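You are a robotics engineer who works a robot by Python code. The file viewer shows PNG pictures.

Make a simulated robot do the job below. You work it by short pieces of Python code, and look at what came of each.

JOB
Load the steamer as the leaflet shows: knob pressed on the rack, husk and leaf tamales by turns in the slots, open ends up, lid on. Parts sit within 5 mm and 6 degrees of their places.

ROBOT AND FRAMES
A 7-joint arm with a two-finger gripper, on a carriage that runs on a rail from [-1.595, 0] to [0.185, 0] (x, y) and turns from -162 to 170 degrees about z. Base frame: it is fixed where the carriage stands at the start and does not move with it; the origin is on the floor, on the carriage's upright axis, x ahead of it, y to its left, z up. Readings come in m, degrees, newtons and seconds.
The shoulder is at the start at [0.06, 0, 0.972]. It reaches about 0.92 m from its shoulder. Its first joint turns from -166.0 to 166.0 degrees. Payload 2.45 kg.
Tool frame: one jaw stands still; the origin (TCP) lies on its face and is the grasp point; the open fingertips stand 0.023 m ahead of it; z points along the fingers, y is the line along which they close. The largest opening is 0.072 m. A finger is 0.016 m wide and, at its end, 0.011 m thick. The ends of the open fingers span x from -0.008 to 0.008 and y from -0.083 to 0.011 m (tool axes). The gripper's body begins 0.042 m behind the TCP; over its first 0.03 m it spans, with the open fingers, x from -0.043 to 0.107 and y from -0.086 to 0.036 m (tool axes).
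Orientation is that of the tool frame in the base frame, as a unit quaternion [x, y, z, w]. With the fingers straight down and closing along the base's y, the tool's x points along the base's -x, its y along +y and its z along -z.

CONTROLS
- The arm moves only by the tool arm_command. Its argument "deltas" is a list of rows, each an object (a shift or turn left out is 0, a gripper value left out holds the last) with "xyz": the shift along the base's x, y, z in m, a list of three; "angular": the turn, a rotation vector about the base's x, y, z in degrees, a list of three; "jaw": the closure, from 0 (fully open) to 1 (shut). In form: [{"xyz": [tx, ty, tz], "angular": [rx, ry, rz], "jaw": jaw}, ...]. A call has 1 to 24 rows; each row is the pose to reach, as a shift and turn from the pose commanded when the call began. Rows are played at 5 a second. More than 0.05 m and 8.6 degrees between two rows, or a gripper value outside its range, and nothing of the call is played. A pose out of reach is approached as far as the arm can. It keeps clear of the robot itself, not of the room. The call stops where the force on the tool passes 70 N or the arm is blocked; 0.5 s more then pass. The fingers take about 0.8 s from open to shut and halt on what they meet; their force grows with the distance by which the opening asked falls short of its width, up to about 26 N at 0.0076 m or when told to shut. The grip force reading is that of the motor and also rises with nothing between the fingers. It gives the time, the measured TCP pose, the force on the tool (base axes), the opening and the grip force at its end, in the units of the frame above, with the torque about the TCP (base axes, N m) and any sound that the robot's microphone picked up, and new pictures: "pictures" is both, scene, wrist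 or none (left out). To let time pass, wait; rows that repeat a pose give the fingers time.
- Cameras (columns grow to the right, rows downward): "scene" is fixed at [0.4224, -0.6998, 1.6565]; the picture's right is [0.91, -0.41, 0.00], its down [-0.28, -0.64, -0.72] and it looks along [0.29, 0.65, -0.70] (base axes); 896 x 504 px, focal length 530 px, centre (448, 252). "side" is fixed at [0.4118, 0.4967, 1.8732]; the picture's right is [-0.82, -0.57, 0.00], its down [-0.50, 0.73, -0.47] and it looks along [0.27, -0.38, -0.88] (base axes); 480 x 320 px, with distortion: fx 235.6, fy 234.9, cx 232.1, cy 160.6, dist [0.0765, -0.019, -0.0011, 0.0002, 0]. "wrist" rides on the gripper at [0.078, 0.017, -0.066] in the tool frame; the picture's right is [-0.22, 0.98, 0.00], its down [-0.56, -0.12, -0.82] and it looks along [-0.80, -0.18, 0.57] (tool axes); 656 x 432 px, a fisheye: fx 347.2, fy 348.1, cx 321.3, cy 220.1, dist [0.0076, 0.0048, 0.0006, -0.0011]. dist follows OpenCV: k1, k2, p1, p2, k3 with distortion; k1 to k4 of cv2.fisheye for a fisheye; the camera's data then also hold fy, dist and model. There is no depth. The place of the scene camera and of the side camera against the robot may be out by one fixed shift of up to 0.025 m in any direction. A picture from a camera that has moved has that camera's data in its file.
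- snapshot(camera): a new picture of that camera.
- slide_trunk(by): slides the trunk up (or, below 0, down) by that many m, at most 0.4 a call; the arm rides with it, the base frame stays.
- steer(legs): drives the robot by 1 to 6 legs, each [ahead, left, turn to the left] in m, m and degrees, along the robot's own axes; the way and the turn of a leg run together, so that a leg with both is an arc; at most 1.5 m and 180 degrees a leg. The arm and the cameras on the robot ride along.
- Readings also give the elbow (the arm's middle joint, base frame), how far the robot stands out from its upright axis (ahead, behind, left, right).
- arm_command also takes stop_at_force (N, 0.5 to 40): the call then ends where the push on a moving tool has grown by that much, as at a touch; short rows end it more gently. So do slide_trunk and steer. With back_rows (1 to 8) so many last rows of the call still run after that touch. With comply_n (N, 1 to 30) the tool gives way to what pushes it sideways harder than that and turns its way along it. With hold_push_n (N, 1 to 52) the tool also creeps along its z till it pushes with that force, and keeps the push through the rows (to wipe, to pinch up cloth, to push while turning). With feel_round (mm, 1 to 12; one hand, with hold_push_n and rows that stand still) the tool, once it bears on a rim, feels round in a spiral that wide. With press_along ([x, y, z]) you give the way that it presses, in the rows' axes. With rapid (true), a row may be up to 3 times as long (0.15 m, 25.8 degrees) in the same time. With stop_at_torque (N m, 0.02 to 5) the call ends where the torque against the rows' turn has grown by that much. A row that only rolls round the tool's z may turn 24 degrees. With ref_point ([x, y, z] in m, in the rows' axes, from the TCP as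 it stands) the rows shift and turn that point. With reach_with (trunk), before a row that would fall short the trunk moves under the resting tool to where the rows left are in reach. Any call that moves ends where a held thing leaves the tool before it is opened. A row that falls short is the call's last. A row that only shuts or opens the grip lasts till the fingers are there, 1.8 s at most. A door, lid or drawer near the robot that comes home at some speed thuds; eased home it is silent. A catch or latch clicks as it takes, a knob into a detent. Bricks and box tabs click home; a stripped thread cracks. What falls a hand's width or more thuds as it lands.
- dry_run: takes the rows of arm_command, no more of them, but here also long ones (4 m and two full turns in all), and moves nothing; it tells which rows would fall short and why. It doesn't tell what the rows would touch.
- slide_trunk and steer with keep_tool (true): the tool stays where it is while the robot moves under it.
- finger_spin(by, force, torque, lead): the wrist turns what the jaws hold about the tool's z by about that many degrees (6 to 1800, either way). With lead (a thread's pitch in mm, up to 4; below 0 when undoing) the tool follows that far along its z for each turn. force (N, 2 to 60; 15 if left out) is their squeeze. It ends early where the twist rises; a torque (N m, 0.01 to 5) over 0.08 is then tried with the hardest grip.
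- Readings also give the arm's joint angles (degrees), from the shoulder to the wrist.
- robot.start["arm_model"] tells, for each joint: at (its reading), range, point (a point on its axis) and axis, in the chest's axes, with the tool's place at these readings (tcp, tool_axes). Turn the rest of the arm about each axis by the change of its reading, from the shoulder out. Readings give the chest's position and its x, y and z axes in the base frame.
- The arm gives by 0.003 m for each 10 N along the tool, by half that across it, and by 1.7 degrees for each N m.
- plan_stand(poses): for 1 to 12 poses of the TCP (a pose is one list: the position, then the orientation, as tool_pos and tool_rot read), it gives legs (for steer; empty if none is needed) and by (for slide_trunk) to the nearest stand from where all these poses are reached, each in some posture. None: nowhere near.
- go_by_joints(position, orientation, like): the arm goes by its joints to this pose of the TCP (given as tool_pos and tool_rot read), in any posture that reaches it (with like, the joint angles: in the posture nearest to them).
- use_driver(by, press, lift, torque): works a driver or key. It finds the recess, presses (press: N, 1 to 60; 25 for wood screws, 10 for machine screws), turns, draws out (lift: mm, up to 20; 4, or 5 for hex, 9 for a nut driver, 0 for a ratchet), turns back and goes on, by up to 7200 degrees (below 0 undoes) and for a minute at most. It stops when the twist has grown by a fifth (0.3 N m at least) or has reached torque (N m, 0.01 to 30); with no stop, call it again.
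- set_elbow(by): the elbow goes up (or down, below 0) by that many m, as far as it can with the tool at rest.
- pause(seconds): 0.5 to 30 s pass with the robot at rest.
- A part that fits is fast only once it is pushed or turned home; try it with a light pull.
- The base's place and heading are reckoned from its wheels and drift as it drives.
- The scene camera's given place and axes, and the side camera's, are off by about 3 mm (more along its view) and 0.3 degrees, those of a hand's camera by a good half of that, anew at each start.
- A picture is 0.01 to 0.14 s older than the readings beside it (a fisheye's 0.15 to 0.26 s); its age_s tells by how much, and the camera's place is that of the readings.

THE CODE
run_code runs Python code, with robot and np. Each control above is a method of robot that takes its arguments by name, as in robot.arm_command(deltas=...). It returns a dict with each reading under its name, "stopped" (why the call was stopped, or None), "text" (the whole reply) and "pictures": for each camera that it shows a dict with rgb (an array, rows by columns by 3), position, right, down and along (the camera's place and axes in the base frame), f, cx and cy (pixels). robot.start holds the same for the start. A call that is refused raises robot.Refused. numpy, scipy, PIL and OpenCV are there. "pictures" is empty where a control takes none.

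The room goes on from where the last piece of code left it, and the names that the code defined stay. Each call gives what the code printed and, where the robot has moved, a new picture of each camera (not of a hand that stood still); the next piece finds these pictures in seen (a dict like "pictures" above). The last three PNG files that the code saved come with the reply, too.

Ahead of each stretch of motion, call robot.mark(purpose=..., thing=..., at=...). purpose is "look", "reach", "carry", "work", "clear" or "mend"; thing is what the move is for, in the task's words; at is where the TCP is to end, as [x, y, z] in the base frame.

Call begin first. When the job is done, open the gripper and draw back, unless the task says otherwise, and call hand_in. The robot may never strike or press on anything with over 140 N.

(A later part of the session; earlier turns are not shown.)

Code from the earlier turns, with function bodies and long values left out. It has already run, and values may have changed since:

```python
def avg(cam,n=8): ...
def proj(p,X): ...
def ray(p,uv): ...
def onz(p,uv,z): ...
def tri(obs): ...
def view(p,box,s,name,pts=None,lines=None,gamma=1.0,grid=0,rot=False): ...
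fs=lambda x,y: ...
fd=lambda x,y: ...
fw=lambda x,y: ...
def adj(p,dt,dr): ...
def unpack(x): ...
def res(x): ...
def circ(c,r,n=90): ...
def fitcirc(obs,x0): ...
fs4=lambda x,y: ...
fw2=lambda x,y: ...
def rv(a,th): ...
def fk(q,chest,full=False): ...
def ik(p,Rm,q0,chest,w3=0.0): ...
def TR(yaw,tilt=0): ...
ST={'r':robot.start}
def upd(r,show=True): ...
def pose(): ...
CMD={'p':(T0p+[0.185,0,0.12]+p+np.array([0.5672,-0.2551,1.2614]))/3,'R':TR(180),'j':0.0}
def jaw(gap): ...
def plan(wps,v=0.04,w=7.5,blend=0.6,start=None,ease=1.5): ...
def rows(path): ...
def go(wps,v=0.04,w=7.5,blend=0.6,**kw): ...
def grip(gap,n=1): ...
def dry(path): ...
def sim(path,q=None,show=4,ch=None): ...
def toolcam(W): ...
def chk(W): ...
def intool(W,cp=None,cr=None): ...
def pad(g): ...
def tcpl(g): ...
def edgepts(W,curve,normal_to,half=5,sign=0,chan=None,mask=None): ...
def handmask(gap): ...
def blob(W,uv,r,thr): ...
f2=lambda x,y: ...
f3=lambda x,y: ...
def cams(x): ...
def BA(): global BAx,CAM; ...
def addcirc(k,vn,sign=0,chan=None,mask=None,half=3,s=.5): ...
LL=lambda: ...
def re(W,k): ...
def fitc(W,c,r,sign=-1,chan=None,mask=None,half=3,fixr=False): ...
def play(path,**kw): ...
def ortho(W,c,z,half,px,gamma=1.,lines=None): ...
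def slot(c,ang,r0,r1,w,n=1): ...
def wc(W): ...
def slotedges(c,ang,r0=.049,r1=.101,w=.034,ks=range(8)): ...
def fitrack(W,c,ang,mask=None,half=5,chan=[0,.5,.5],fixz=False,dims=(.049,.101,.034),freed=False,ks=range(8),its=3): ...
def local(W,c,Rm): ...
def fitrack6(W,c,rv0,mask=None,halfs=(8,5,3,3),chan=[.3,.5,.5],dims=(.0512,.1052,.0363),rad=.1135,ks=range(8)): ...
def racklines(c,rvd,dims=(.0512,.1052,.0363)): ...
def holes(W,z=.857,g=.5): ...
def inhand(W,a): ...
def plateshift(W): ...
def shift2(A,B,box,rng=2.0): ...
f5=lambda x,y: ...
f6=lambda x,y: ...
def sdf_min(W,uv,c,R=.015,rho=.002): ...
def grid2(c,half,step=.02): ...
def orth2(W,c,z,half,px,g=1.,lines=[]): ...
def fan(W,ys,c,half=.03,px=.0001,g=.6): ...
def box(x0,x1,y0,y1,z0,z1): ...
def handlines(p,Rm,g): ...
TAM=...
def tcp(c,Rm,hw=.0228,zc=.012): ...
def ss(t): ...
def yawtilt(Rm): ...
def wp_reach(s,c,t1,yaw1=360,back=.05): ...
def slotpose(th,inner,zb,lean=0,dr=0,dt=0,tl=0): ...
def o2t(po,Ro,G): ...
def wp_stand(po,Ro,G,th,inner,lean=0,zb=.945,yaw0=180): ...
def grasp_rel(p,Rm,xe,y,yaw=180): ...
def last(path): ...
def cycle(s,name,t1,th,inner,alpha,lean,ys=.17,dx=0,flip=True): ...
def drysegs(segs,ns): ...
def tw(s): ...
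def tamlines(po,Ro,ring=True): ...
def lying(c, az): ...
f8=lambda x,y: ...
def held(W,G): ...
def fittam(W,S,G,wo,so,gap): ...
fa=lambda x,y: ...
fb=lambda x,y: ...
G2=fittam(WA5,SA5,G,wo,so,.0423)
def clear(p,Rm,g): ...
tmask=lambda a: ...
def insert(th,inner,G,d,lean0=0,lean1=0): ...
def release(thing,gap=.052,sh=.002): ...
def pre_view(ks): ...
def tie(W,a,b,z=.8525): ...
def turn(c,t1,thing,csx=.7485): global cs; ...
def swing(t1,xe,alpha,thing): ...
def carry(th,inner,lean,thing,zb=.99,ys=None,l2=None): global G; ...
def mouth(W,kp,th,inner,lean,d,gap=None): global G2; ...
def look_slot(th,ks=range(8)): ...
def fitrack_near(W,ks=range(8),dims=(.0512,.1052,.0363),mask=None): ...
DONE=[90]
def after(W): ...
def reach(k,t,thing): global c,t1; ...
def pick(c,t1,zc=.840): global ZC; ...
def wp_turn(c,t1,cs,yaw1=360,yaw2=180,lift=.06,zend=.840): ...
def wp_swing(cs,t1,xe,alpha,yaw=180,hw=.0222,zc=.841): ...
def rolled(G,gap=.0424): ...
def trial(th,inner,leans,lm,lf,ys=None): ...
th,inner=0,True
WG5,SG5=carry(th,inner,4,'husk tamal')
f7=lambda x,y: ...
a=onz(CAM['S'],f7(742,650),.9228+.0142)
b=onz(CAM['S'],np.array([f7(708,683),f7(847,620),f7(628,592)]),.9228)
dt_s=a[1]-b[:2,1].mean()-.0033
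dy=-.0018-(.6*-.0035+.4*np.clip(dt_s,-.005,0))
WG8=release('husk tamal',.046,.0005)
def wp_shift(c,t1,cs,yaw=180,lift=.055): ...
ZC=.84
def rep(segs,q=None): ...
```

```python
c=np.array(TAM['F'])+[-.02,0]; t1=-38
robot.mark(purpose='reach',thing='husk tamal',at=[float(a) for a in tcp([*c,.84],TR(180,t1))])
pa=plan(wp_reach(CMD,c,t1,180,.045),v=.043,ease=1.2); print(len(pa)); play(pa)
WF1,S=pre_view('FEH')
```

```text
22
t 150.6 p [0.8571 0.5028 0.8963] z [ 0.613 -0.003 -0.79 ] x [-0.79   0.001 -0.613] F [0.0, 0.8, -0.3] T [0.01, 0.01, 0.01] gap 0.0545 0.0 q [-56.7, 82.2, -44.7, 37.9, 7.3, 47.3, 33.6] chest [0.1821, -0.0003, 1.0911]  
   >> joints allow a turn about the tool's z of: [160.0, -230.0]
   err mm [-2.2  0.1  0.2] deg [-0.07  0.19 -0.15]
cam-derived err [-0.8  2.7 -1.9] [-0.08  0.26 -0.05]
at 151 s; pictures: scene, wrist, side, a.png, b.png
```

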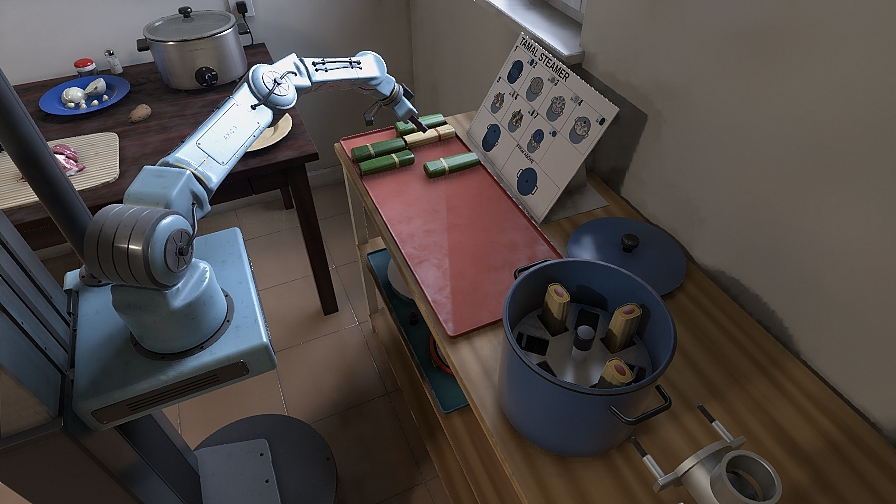

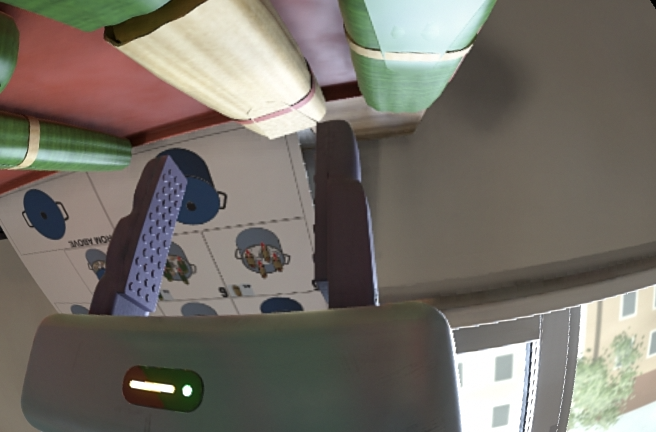

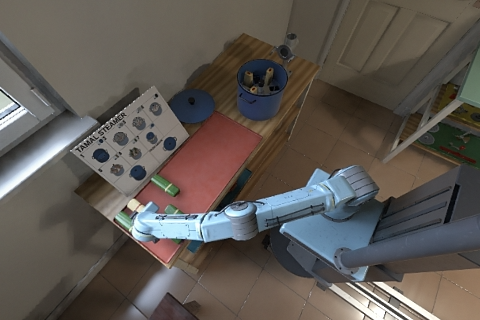

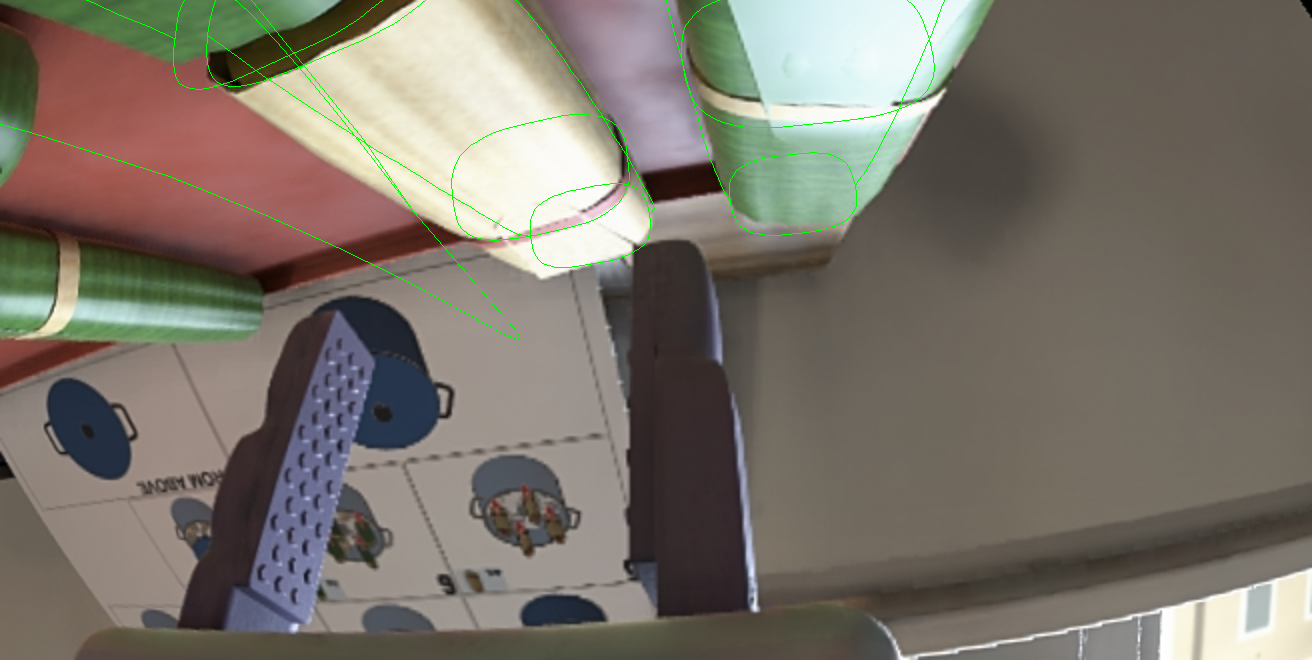

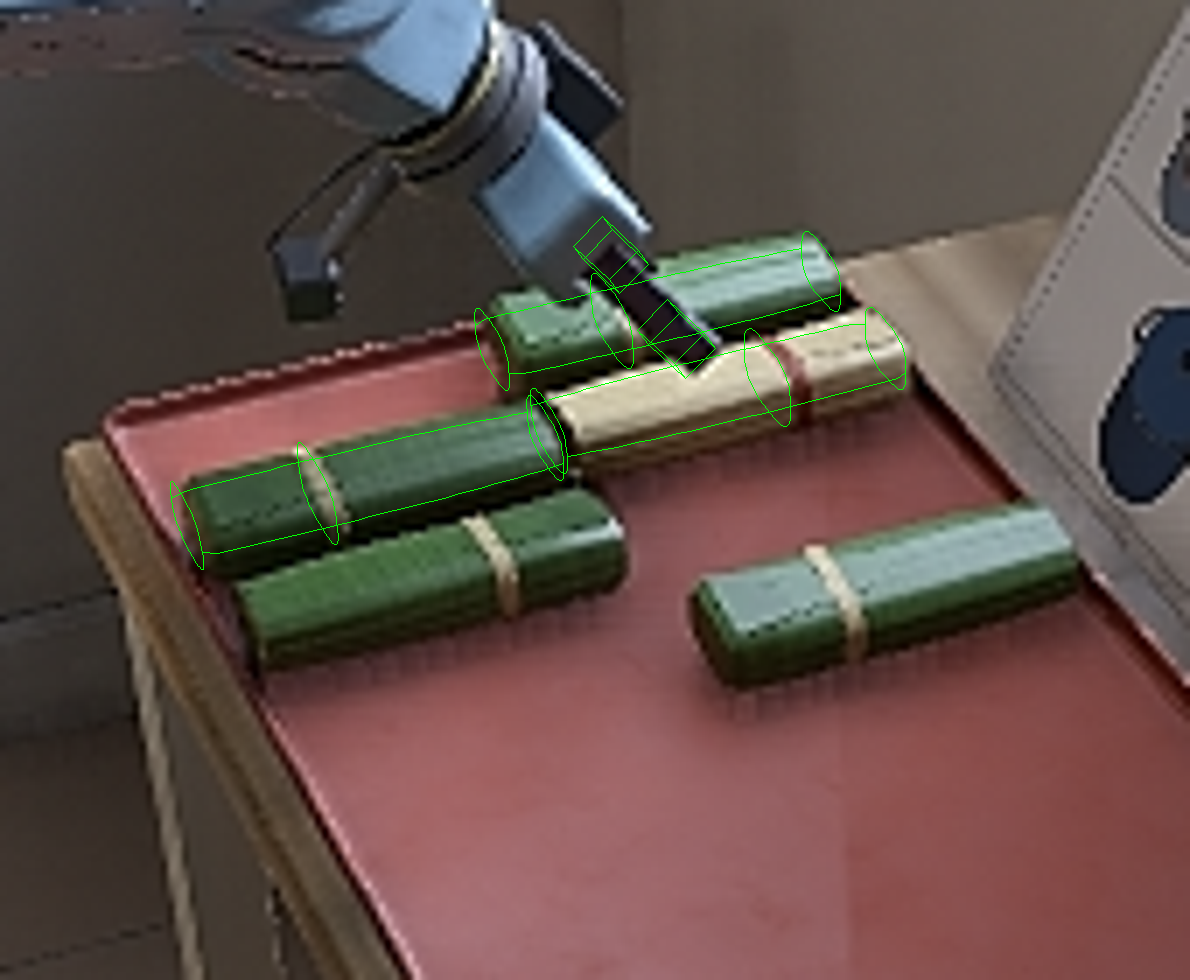

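```python
view(WF1,(150,215,310,305),8,'c.png',rot=True)
c=np.array([.877,.4732]); Rp=TR(180,t1); ZC=.8405
pa=plan([(tcp([c[0]-.004,c[1],.866],Rp,.0258),Rp,.053),(tcp([*c,ZC+.003],Rp,.0255),),(tcp([*c,ZC],Rp,.0233),)],v=.02,blend=.25); dry(pa)
play(pa)
assert np.linalg.norm(ST['r']['wrist_force'])<2.5
grip(0)
WF2,S=pre_view('F')
```

```text
every row is in reach
t 151.9 p [0.8686 0.4963 0.8489] z [ 0.613 -0.001 -0.79 ] x [-0.79   0.002 -0.613] F [0.4, 1.3, -0.1] T [0.0, 0.0, 0.0] gap 0.0545 0.0 q [-54.0, 87.8, -44.7, 32.0, 7.3, 46.6, 36.0] chest [0.1822, -0.0003, 1.0911]  
   >> joints allow a turn about the tool's z of: [150.0, -220.0]
   err mm [-1.  -0.2 -1.1] deg [ 0.04  0.19 -0.11]
t 152.9 p [0.8678 0.4968 0.8504] z [ 0.613  0.    -0.79 ] x [-0.79   0.    -0.613] F [0.1, 0.4, -0.2] T [0.02, -0.02, 0.04] gap 0.0446 25.9 q [-54.1, 87.6, -44.7, 32.3, 7.4, 46.4, 35.9] chest [0.1821, -0.0003, 1.0911]  
   >> mean force: [0.02, -0.43, 0.31]
   >> joints allow a turn about the tool's z of: [150.0, -220.0]
   err mm [-1.8  0.3  0.4] deg [0.   0.19 0.  ]
cam-derived err [-0.3  1.4 -0.2] [ 0.04  0.3  -0.09]
at 153 s; pictures: scene, wrist, side, c.png, a.png, b.png
```

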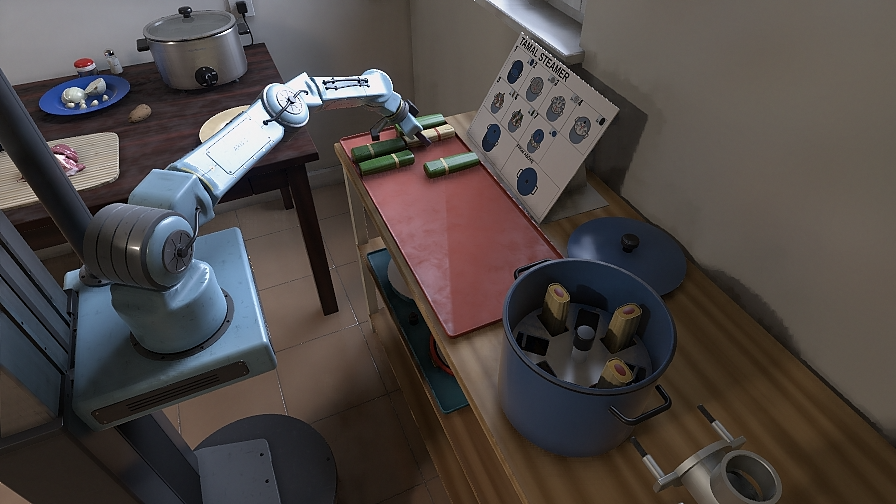

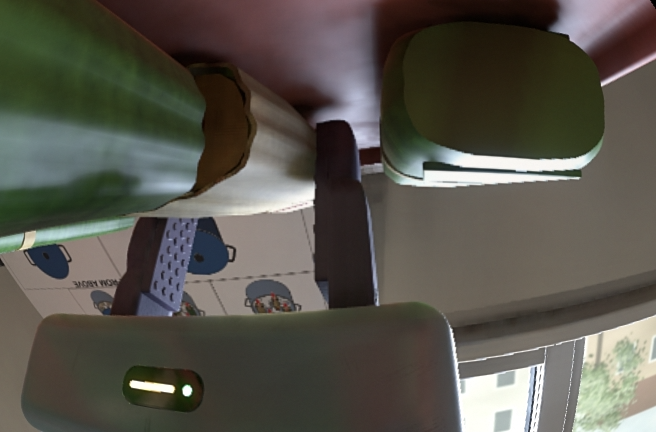

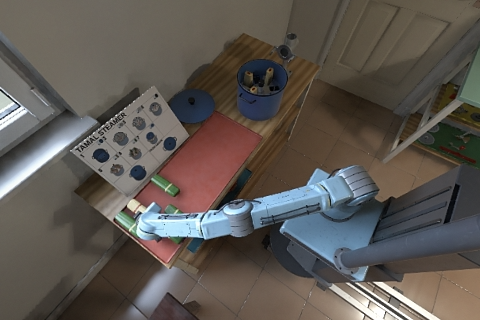

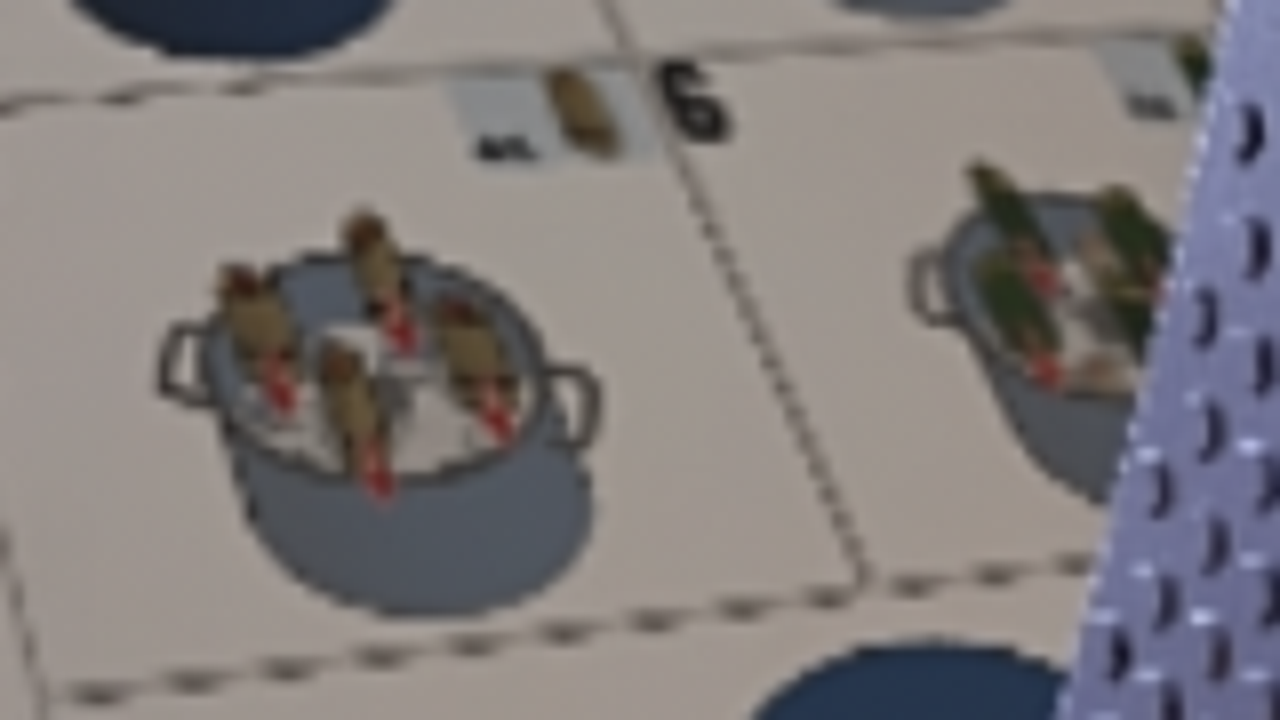

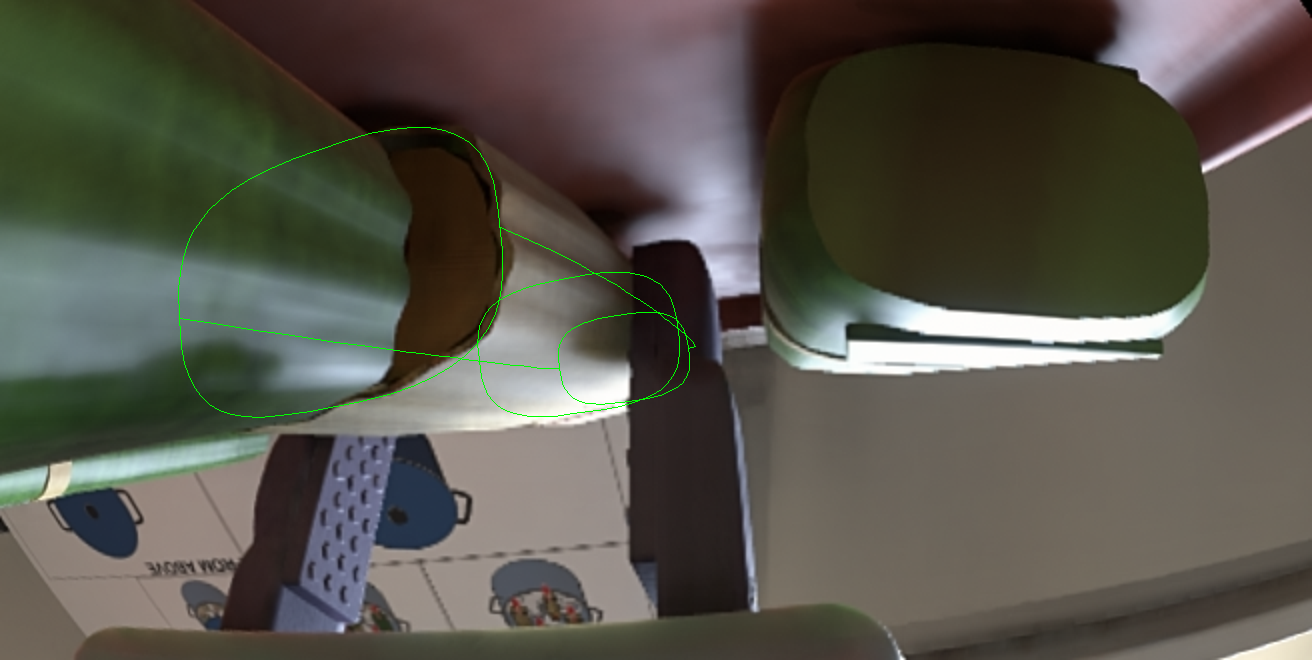

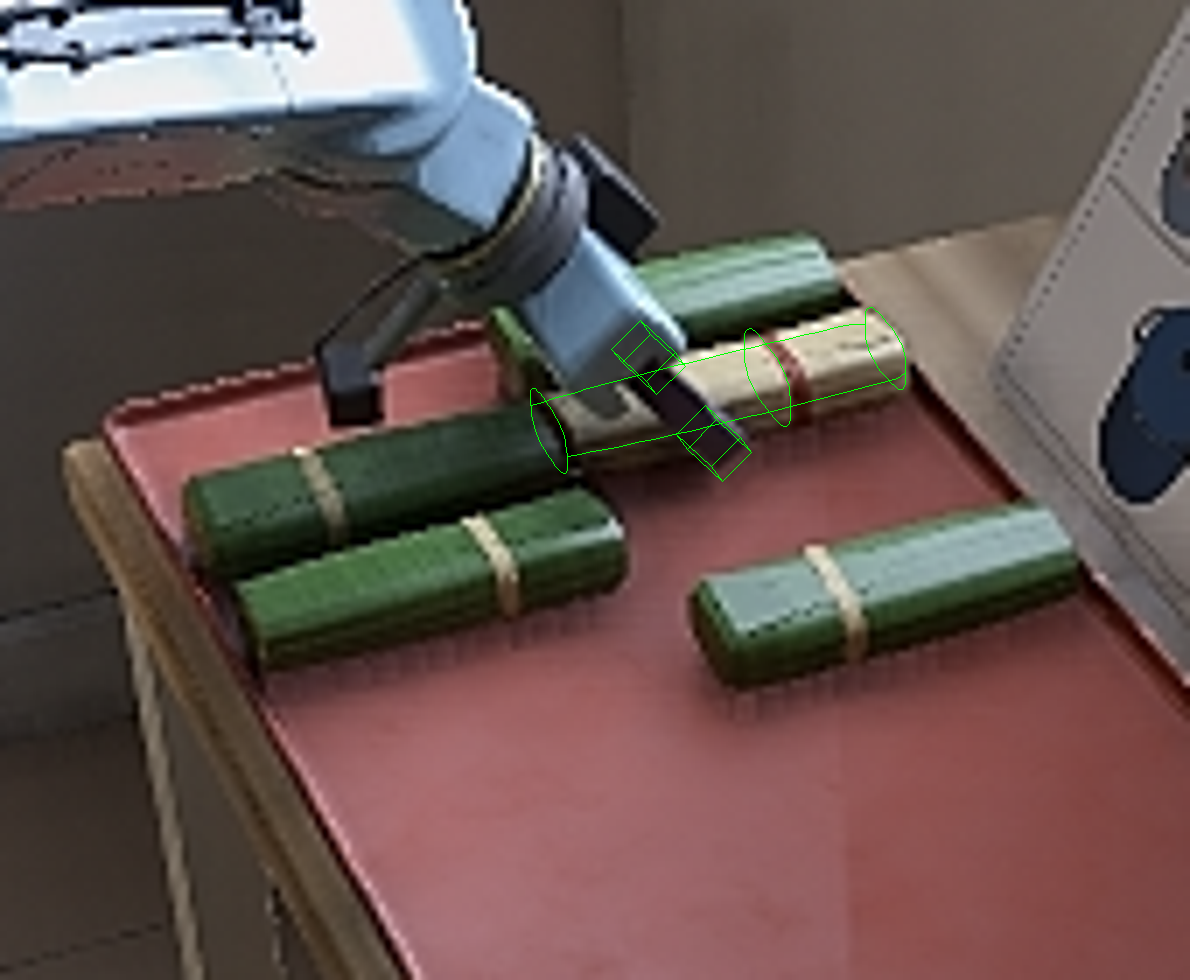

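```python
ysF=.12; cs=[.732,ysF]
robot.mark(purpose='carry',thing='husk tamal',at=[float(a) for a in tcp([*cs,.84],Rp)])
wp=wp_shift(c,t1,cs); wp[0]=(tcp([*c,ZC+.048],Rp),Rp)
pa=plan(wp,v=.035,blend=.3); dry(pa); play(pa)
W=avg('wrist',6); chk(W); S=avg('scene',3); Ls=tamlines(*lying([.751,ysF],0)); WF3=W
view(wc(W),(0,0,656,330),2,'a.png',lines=Ls,gamma=.7); view(re(S,'S'),(360,160,490,280),8,'b.png',lines=Ls)
```

```text
every row is in reach
t 156.4 p [0.7245 0.1435 0.8512] z [ 0.611  0.001 -0.792] x [-0.792  0.003 -0.611] F [-0.3, -0.1, -1.2] T [0.01, 0.03, 0.0] gap 0.0446 25.8 q [-35.2, 52.8, -17.4, 125.5, 15.6, -36.0, 31.5] chest [0.1816, -0.0004, 1.0917]  
   >> joints allow a turn about the tool's z of: [210.0, -290.0]
   err mm [-0.1  0.7  0.4] deg [ 0.15  0.33 -0.07]
cam-derived err [ 0.1  1.5 -1.1] [ 0.06  0.28 -0.06]
at 156 s; pictures: scene, wrist, side, a.png, b.png
```

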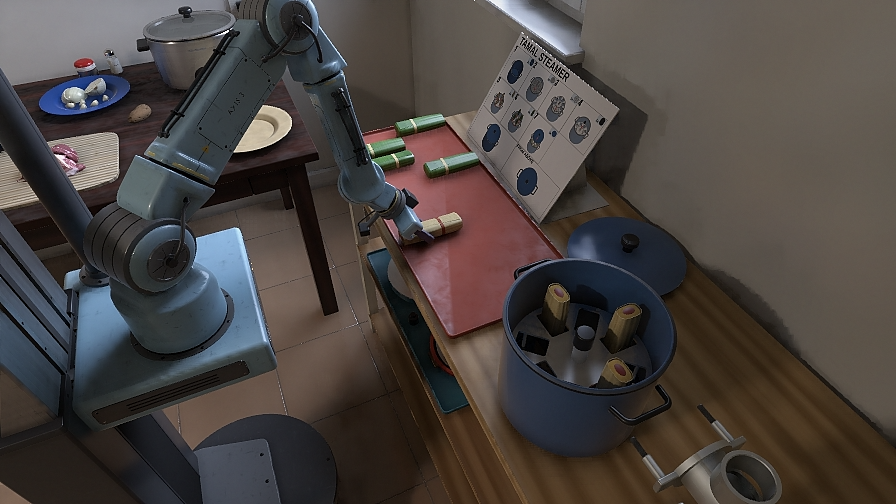

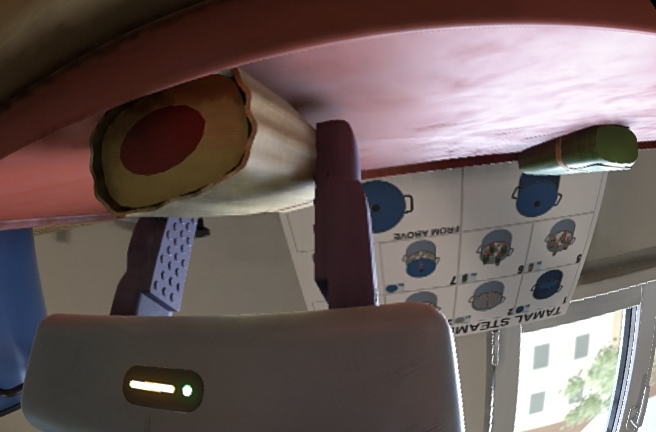

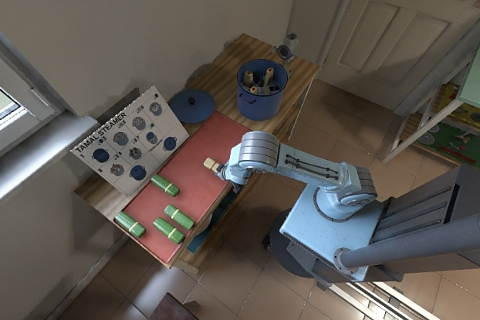

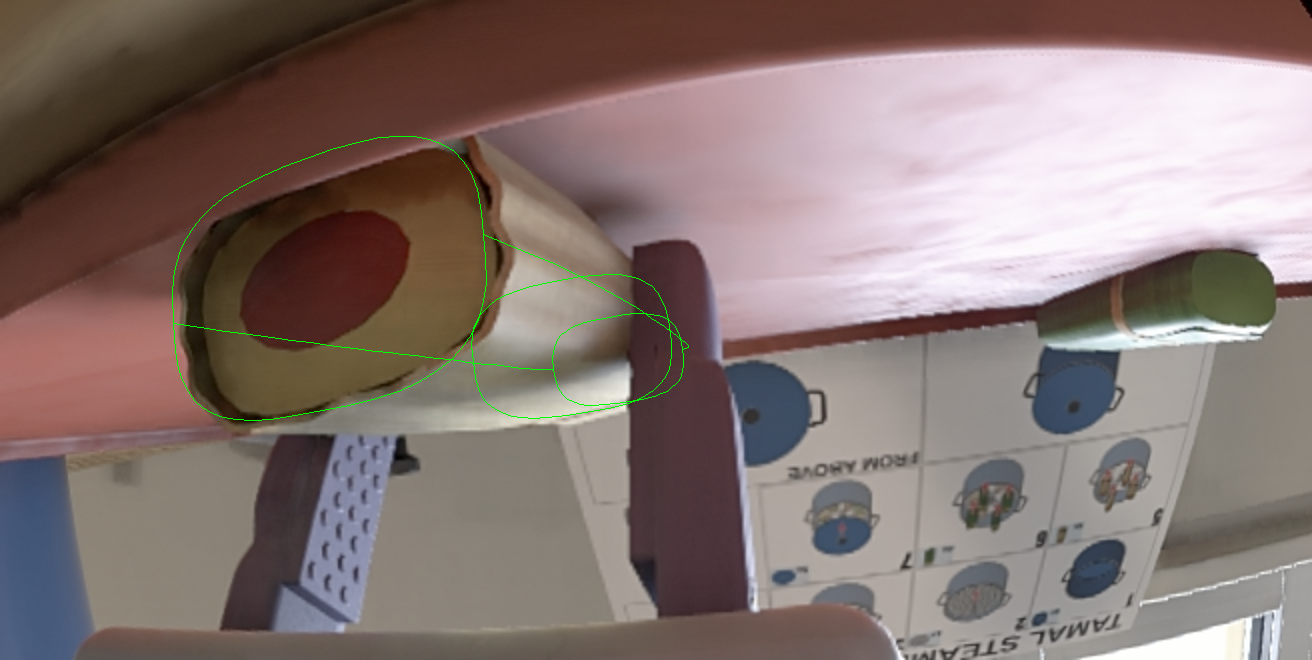

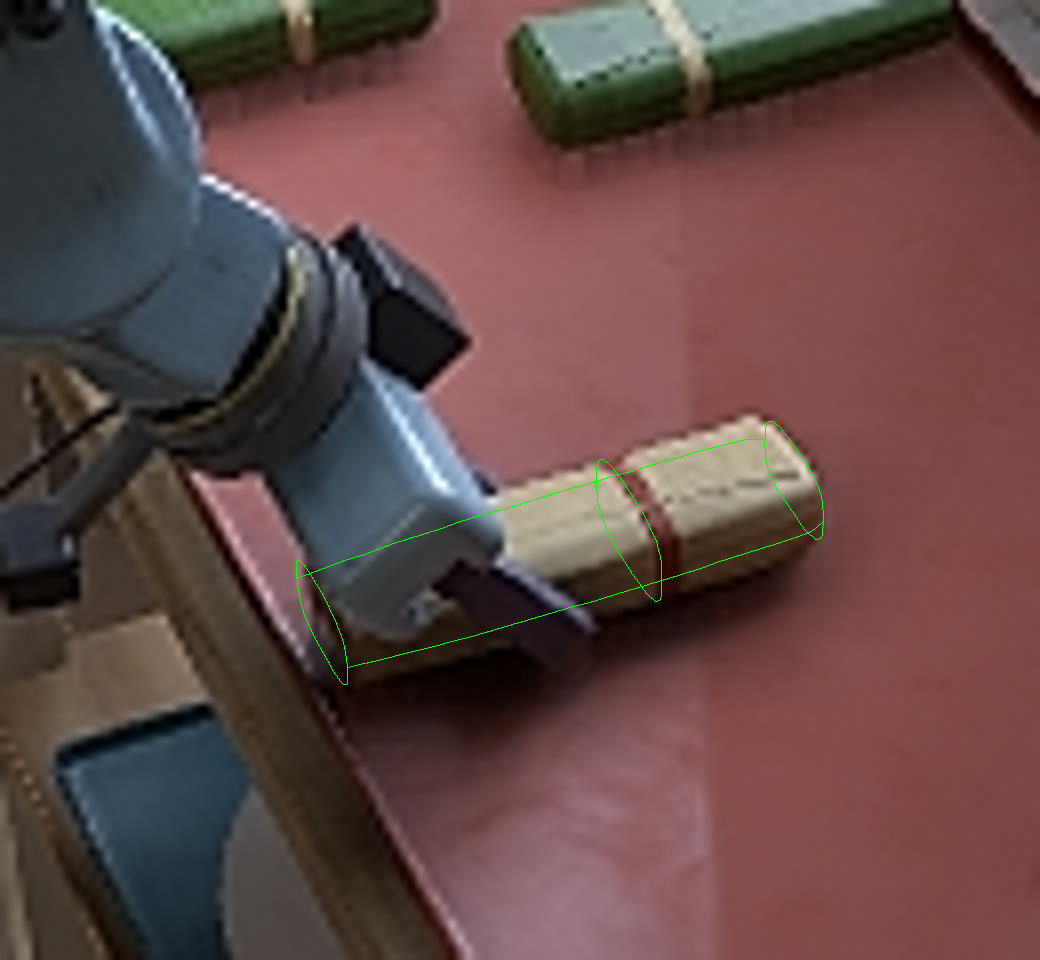

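```python
def swing(t1,xe,alpha,thing):
    wsw=wp_swing(cs,t1,xe-.001,alpha,hw=.0222,zc=.8403)
    robot.mark(purpose='reach',thing=thing+', open end',at=[float(a) for a in wsw[-1][0]])
    play([(CMD['p']+[0,0,-.0008],CMD['R'],jaw(.057))])
    go(wsw,w=8,blend=.15)
    S=avg('scene',3); u,v=proj(CAM['S'],[.70,cs[1],.84]).astype(int)
    view(re(S,'S'),(u-85,v-60,u+85,v+60),7,'b.png',lines=tamlines(*lying([xe+.072,cs[1]],0))+handlines(CMD['p'],CMD['R'],.057)[:12]); return S
xe=.6795; S=swing(t1,xe,8,'husk tamal'); th,inner=180,False
trial(th,inner,(0,),1,1.2,ysF)
```

```text
t 156.9 p [0.7237 0.1442 0.8498] z [ 0.611  0.001 -0.792] x [-0.792  0.003 -0.611] F [0.1, 0.5, 0.1] T [0.04, 0.02, 0.01] gap 0.0564 0.0 q [-35.1, 53.0, -17.3, 125.4, 15.7, -36.2, 31.5] chest [0.1815, -0.0003, 1.0917]  
   >> joints allow a turn about the tool's z of: [210.0, -290.0]
   err mm [-0.9  1.4 -0.2] deg [ 0.15  0.33 -0.07]
t 159.1 p [0.6894 0.1422 0.8422] z [ 0.99  -0.004 -0.14 ] x [-0.14   0.002 -0.99 ] F [-0.4, -0.1, 0.1] T [-0.02, 0.01, -0.04] gap 0.0564 0.0 q [-50.9, 76.5, -22.5, 131.5, 71.0, -106.6, 67.7] chest [0.1817, 0.0, 1.0916]  
   >> joints allow a turn about the tool's z of: [210.0, -270.0]
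   err mm [-1.2 -0.   0.2] deg [ 0.06  0.03 -0.25]
clear (np.float64(4.7), np.float64(5.5))
0 [92. 93. 93. 93. 91. 87. 83. 79. 80. 83. 85. 87. 89. 89.] -142.0 0.0 every row is in reach
at 159 s; pictures: scene, wrist, side, b.png
```

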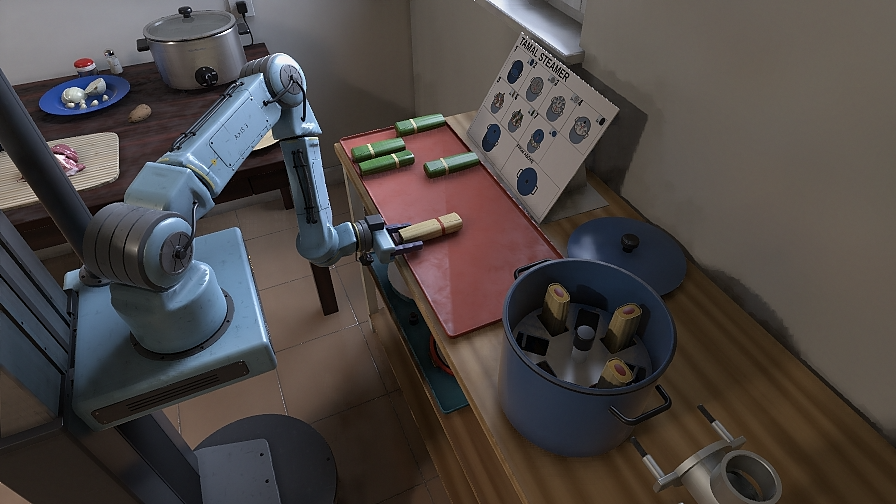

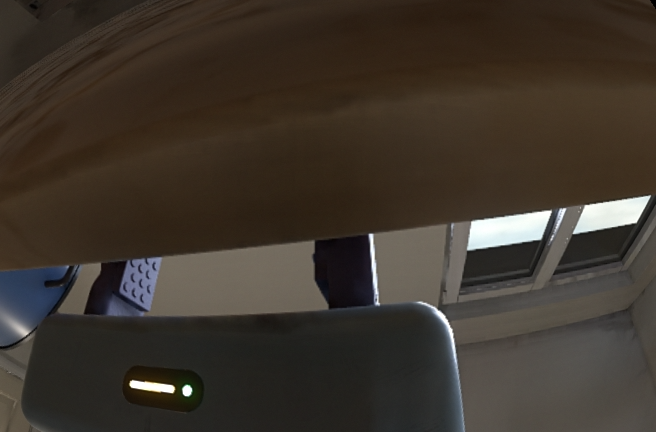

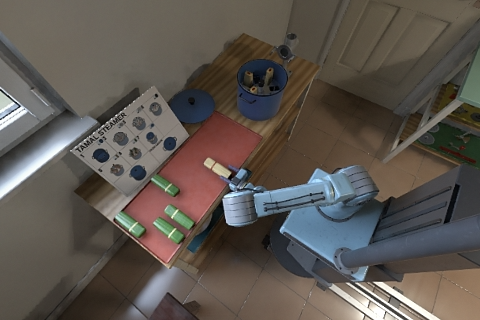

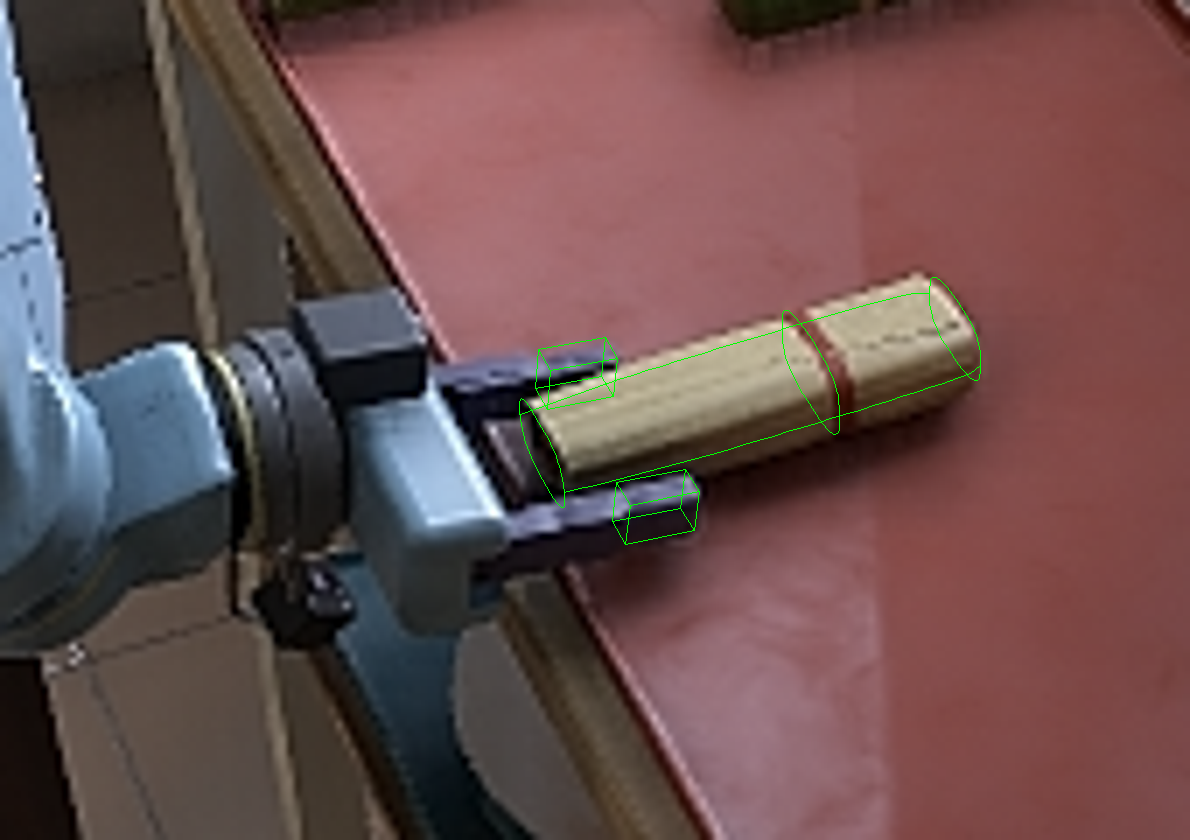

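```python
WF5,SF5=carry(th,inner,0,'husk tamal',ys=ysF)
```

```text
t 160.1 p [0.6895 0.1421 0.8422] z [ 0.99  -0.001 -0.14 ] x [-0.14   0.002 -0.99 ] F [-0.7, 0.1, 0.9] T [0.04, -0.03, 0.01] gap 0.0421 25.4 q [-50.9, 76.6, -22.5, 131.5, 71.0, -106.6, 67.7] chest [0.1816, 0.0001, 1.0916]  
   >> mean force: [0.3, -0.27, -0.16]
   >> joints allow a turn about the tool's z of: [210.0, -270.0]
   err mm [-1.1 -0.1  0.2] deg [ 0.08  0.03 -0.09]
25
t 163.2 p [0.786  0.0623 1.1328] z [-0.127 -0.031 -0.991] x [-0.97  -0.203  0.131] F [0.6, 0.9, -1.3] T [0.02, 0.0, 0.0] gap 0.0421 25.1 q [-8.3, 34.1, -2.5, 79.3, -25.3, 88.1, -31.7] chest [0.1819, 0.0004, 1.0916]  
   >> joints allow a turn about the tool's z of: [300.0, -160.0]
   err mm [-1.3  0.  -0.4] deg [-0.18  0.05  0.11]
t 166.0 p [ 0.7119 -0.3419  1.1237] z [-0.001 -0.143 -0.99 ] x [ 0.    -0.99   0.143] F [-0.6, 0.4, -1.7] T [0.03, 0.04, -0.05] gap 0.0421 25.1 q [36.2, 33.6, 3.5, 82.0, -29.7, 70.9, -138.2] chest [0.1817, -0.0001, 1.0917]  
   >> joints allow a turn about the tool's z of: [360.0, -40.0]
   err mm [0.7 0.4 0.8] deg [-0.19  0.08 -0.01]
cam-derived err [-0.1  1.8 -0.8] [-0.22  0.03  0.02]
at 166 s; pictures: scene, wrist, side, a.png, b.png
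```

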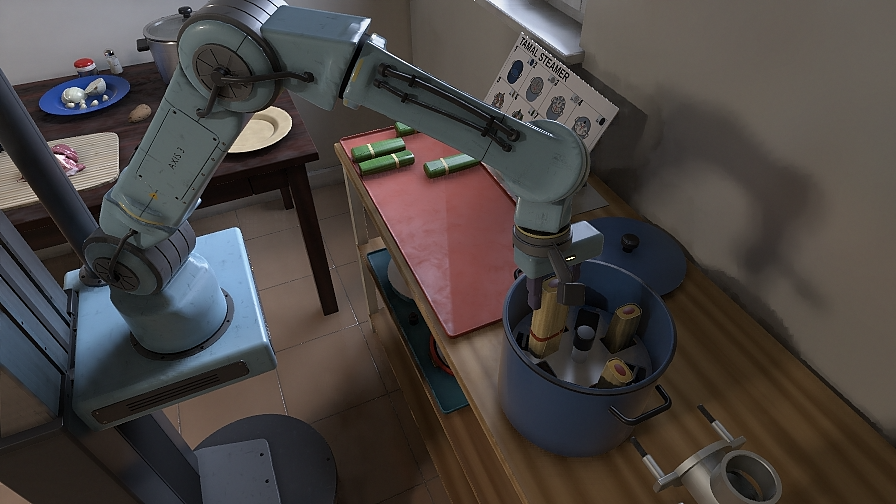

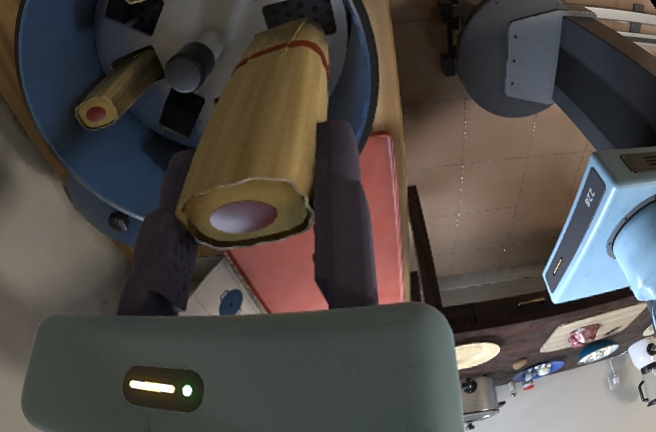

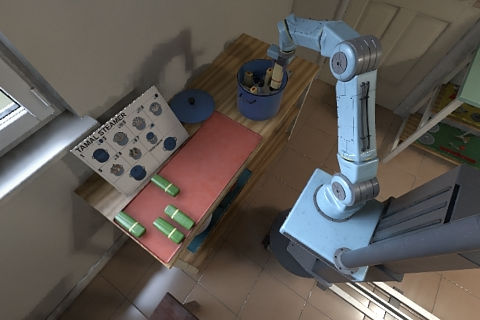

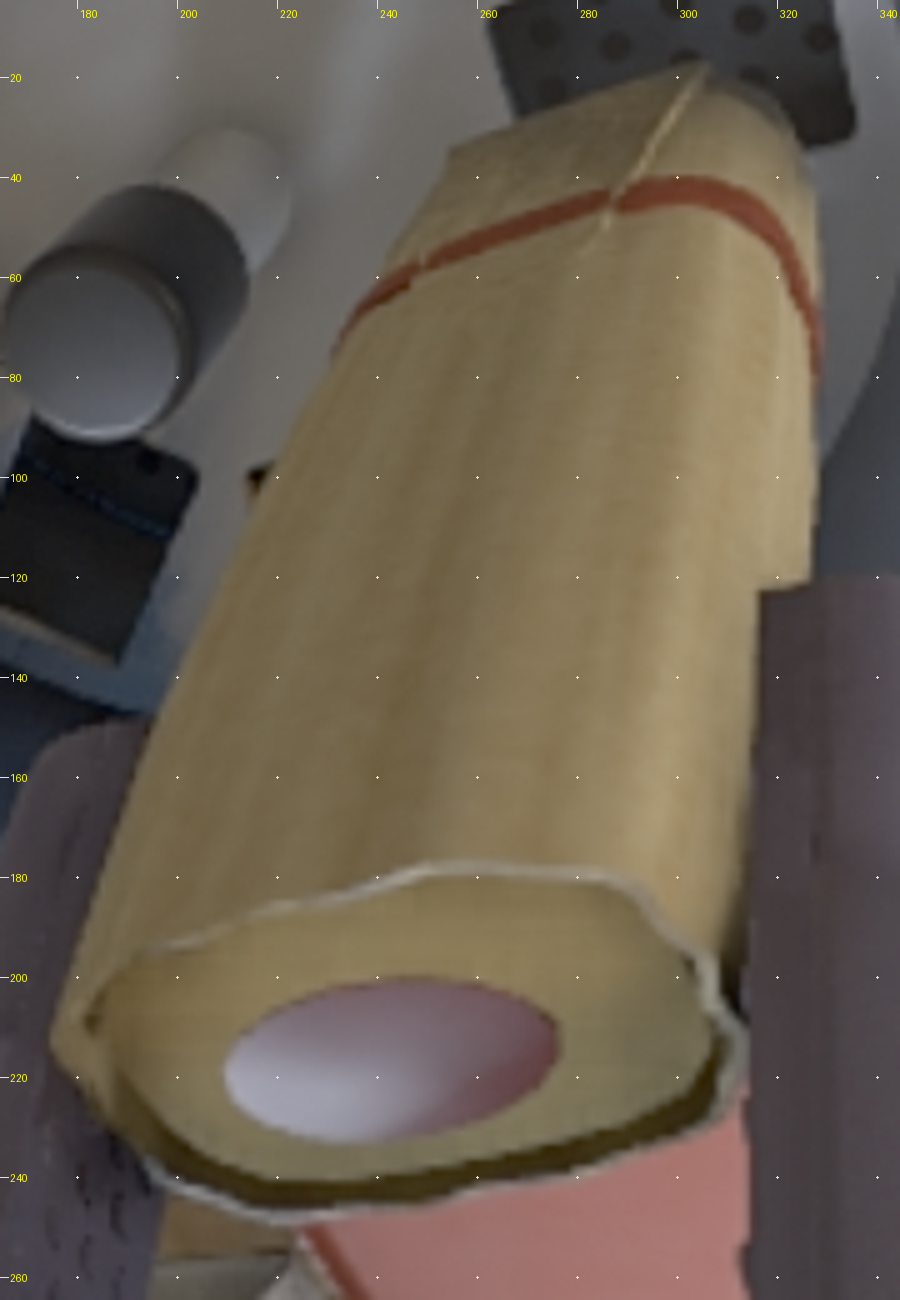

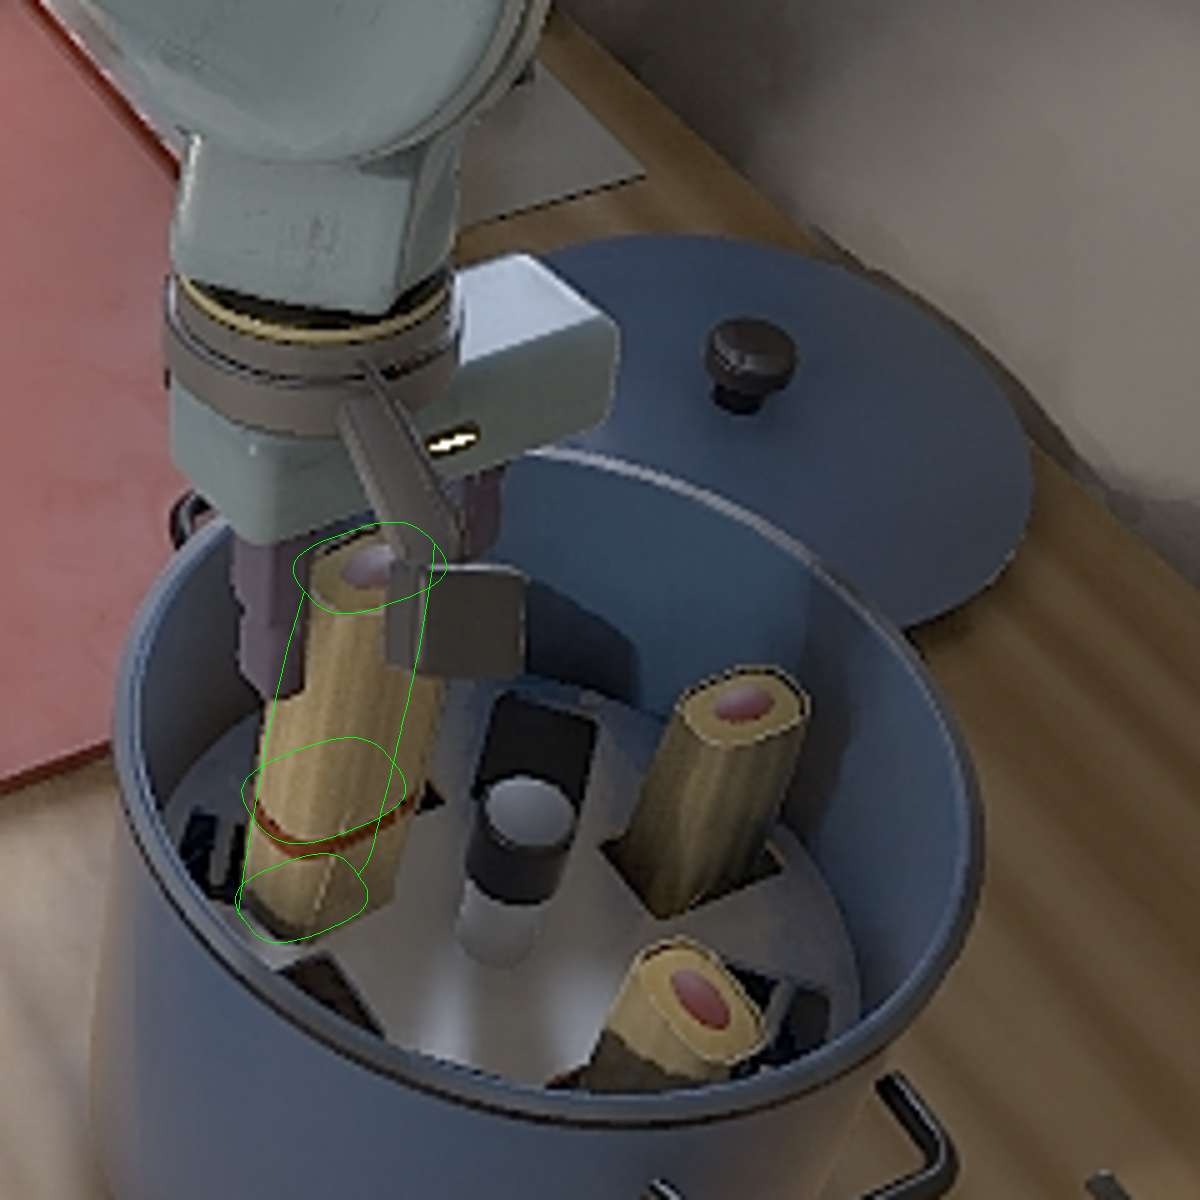

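```python
W=mouth(WF5,[(707,62),(452,152),(614,199),(421,268),(391,1060)],th,inner,1.2,[.0008,.0012])
```

```text
shift [-1.7 -1.4  0.2] rot [ 1.3  0.9 -6.8] px [1.  0.3] end moved [-0.  -2.4  0.3] res [ 2.  -1.  -2.4  1.4  2.2 -1.1 -1.3  0.8  0.2 -0.2]
clear (np.float64(3.5), np.float64(8.5)) (np.float64(263.06861734031145), np.float64(7.159021951140831))
every row is in reach
t 167.2 p [ 0.7137 -0.3402  1.0646] z [-0.045 -0.126 -0.991] x [-0.112 -0.985  0.13 ] F [0.0, -0.2, -1.7] T [-0.03, -0.01, -0.02] gap 0.0421 25.3 q [34.5, 38.2, 1.7, 84.4, -28.3, 65.8, -128.8] chest [0.1816, 0.0001, 1.0917]  
   >> joints allow a turn about the tool's z of: [360.0, -50.0]
   err mm [ 0.   0.2 -0.3] deg [-0.16  0.23  0.24]
cam-derived err [-0.3  2.3  0.8] [-0.23  0.24  0.22]
rack [ 0.8132 -0.3437  0.9229 -0.2049] 25 0.08 end [ 0.7322 -0.3438  0.9317] dr,dt mm 3.2 0.4 dxy [-3.2039 -0.4244] axis [-0.0251 -0.0041 -0.9997]
at 167 s; pictures: scene, wrist, side, a.png, b.png
```

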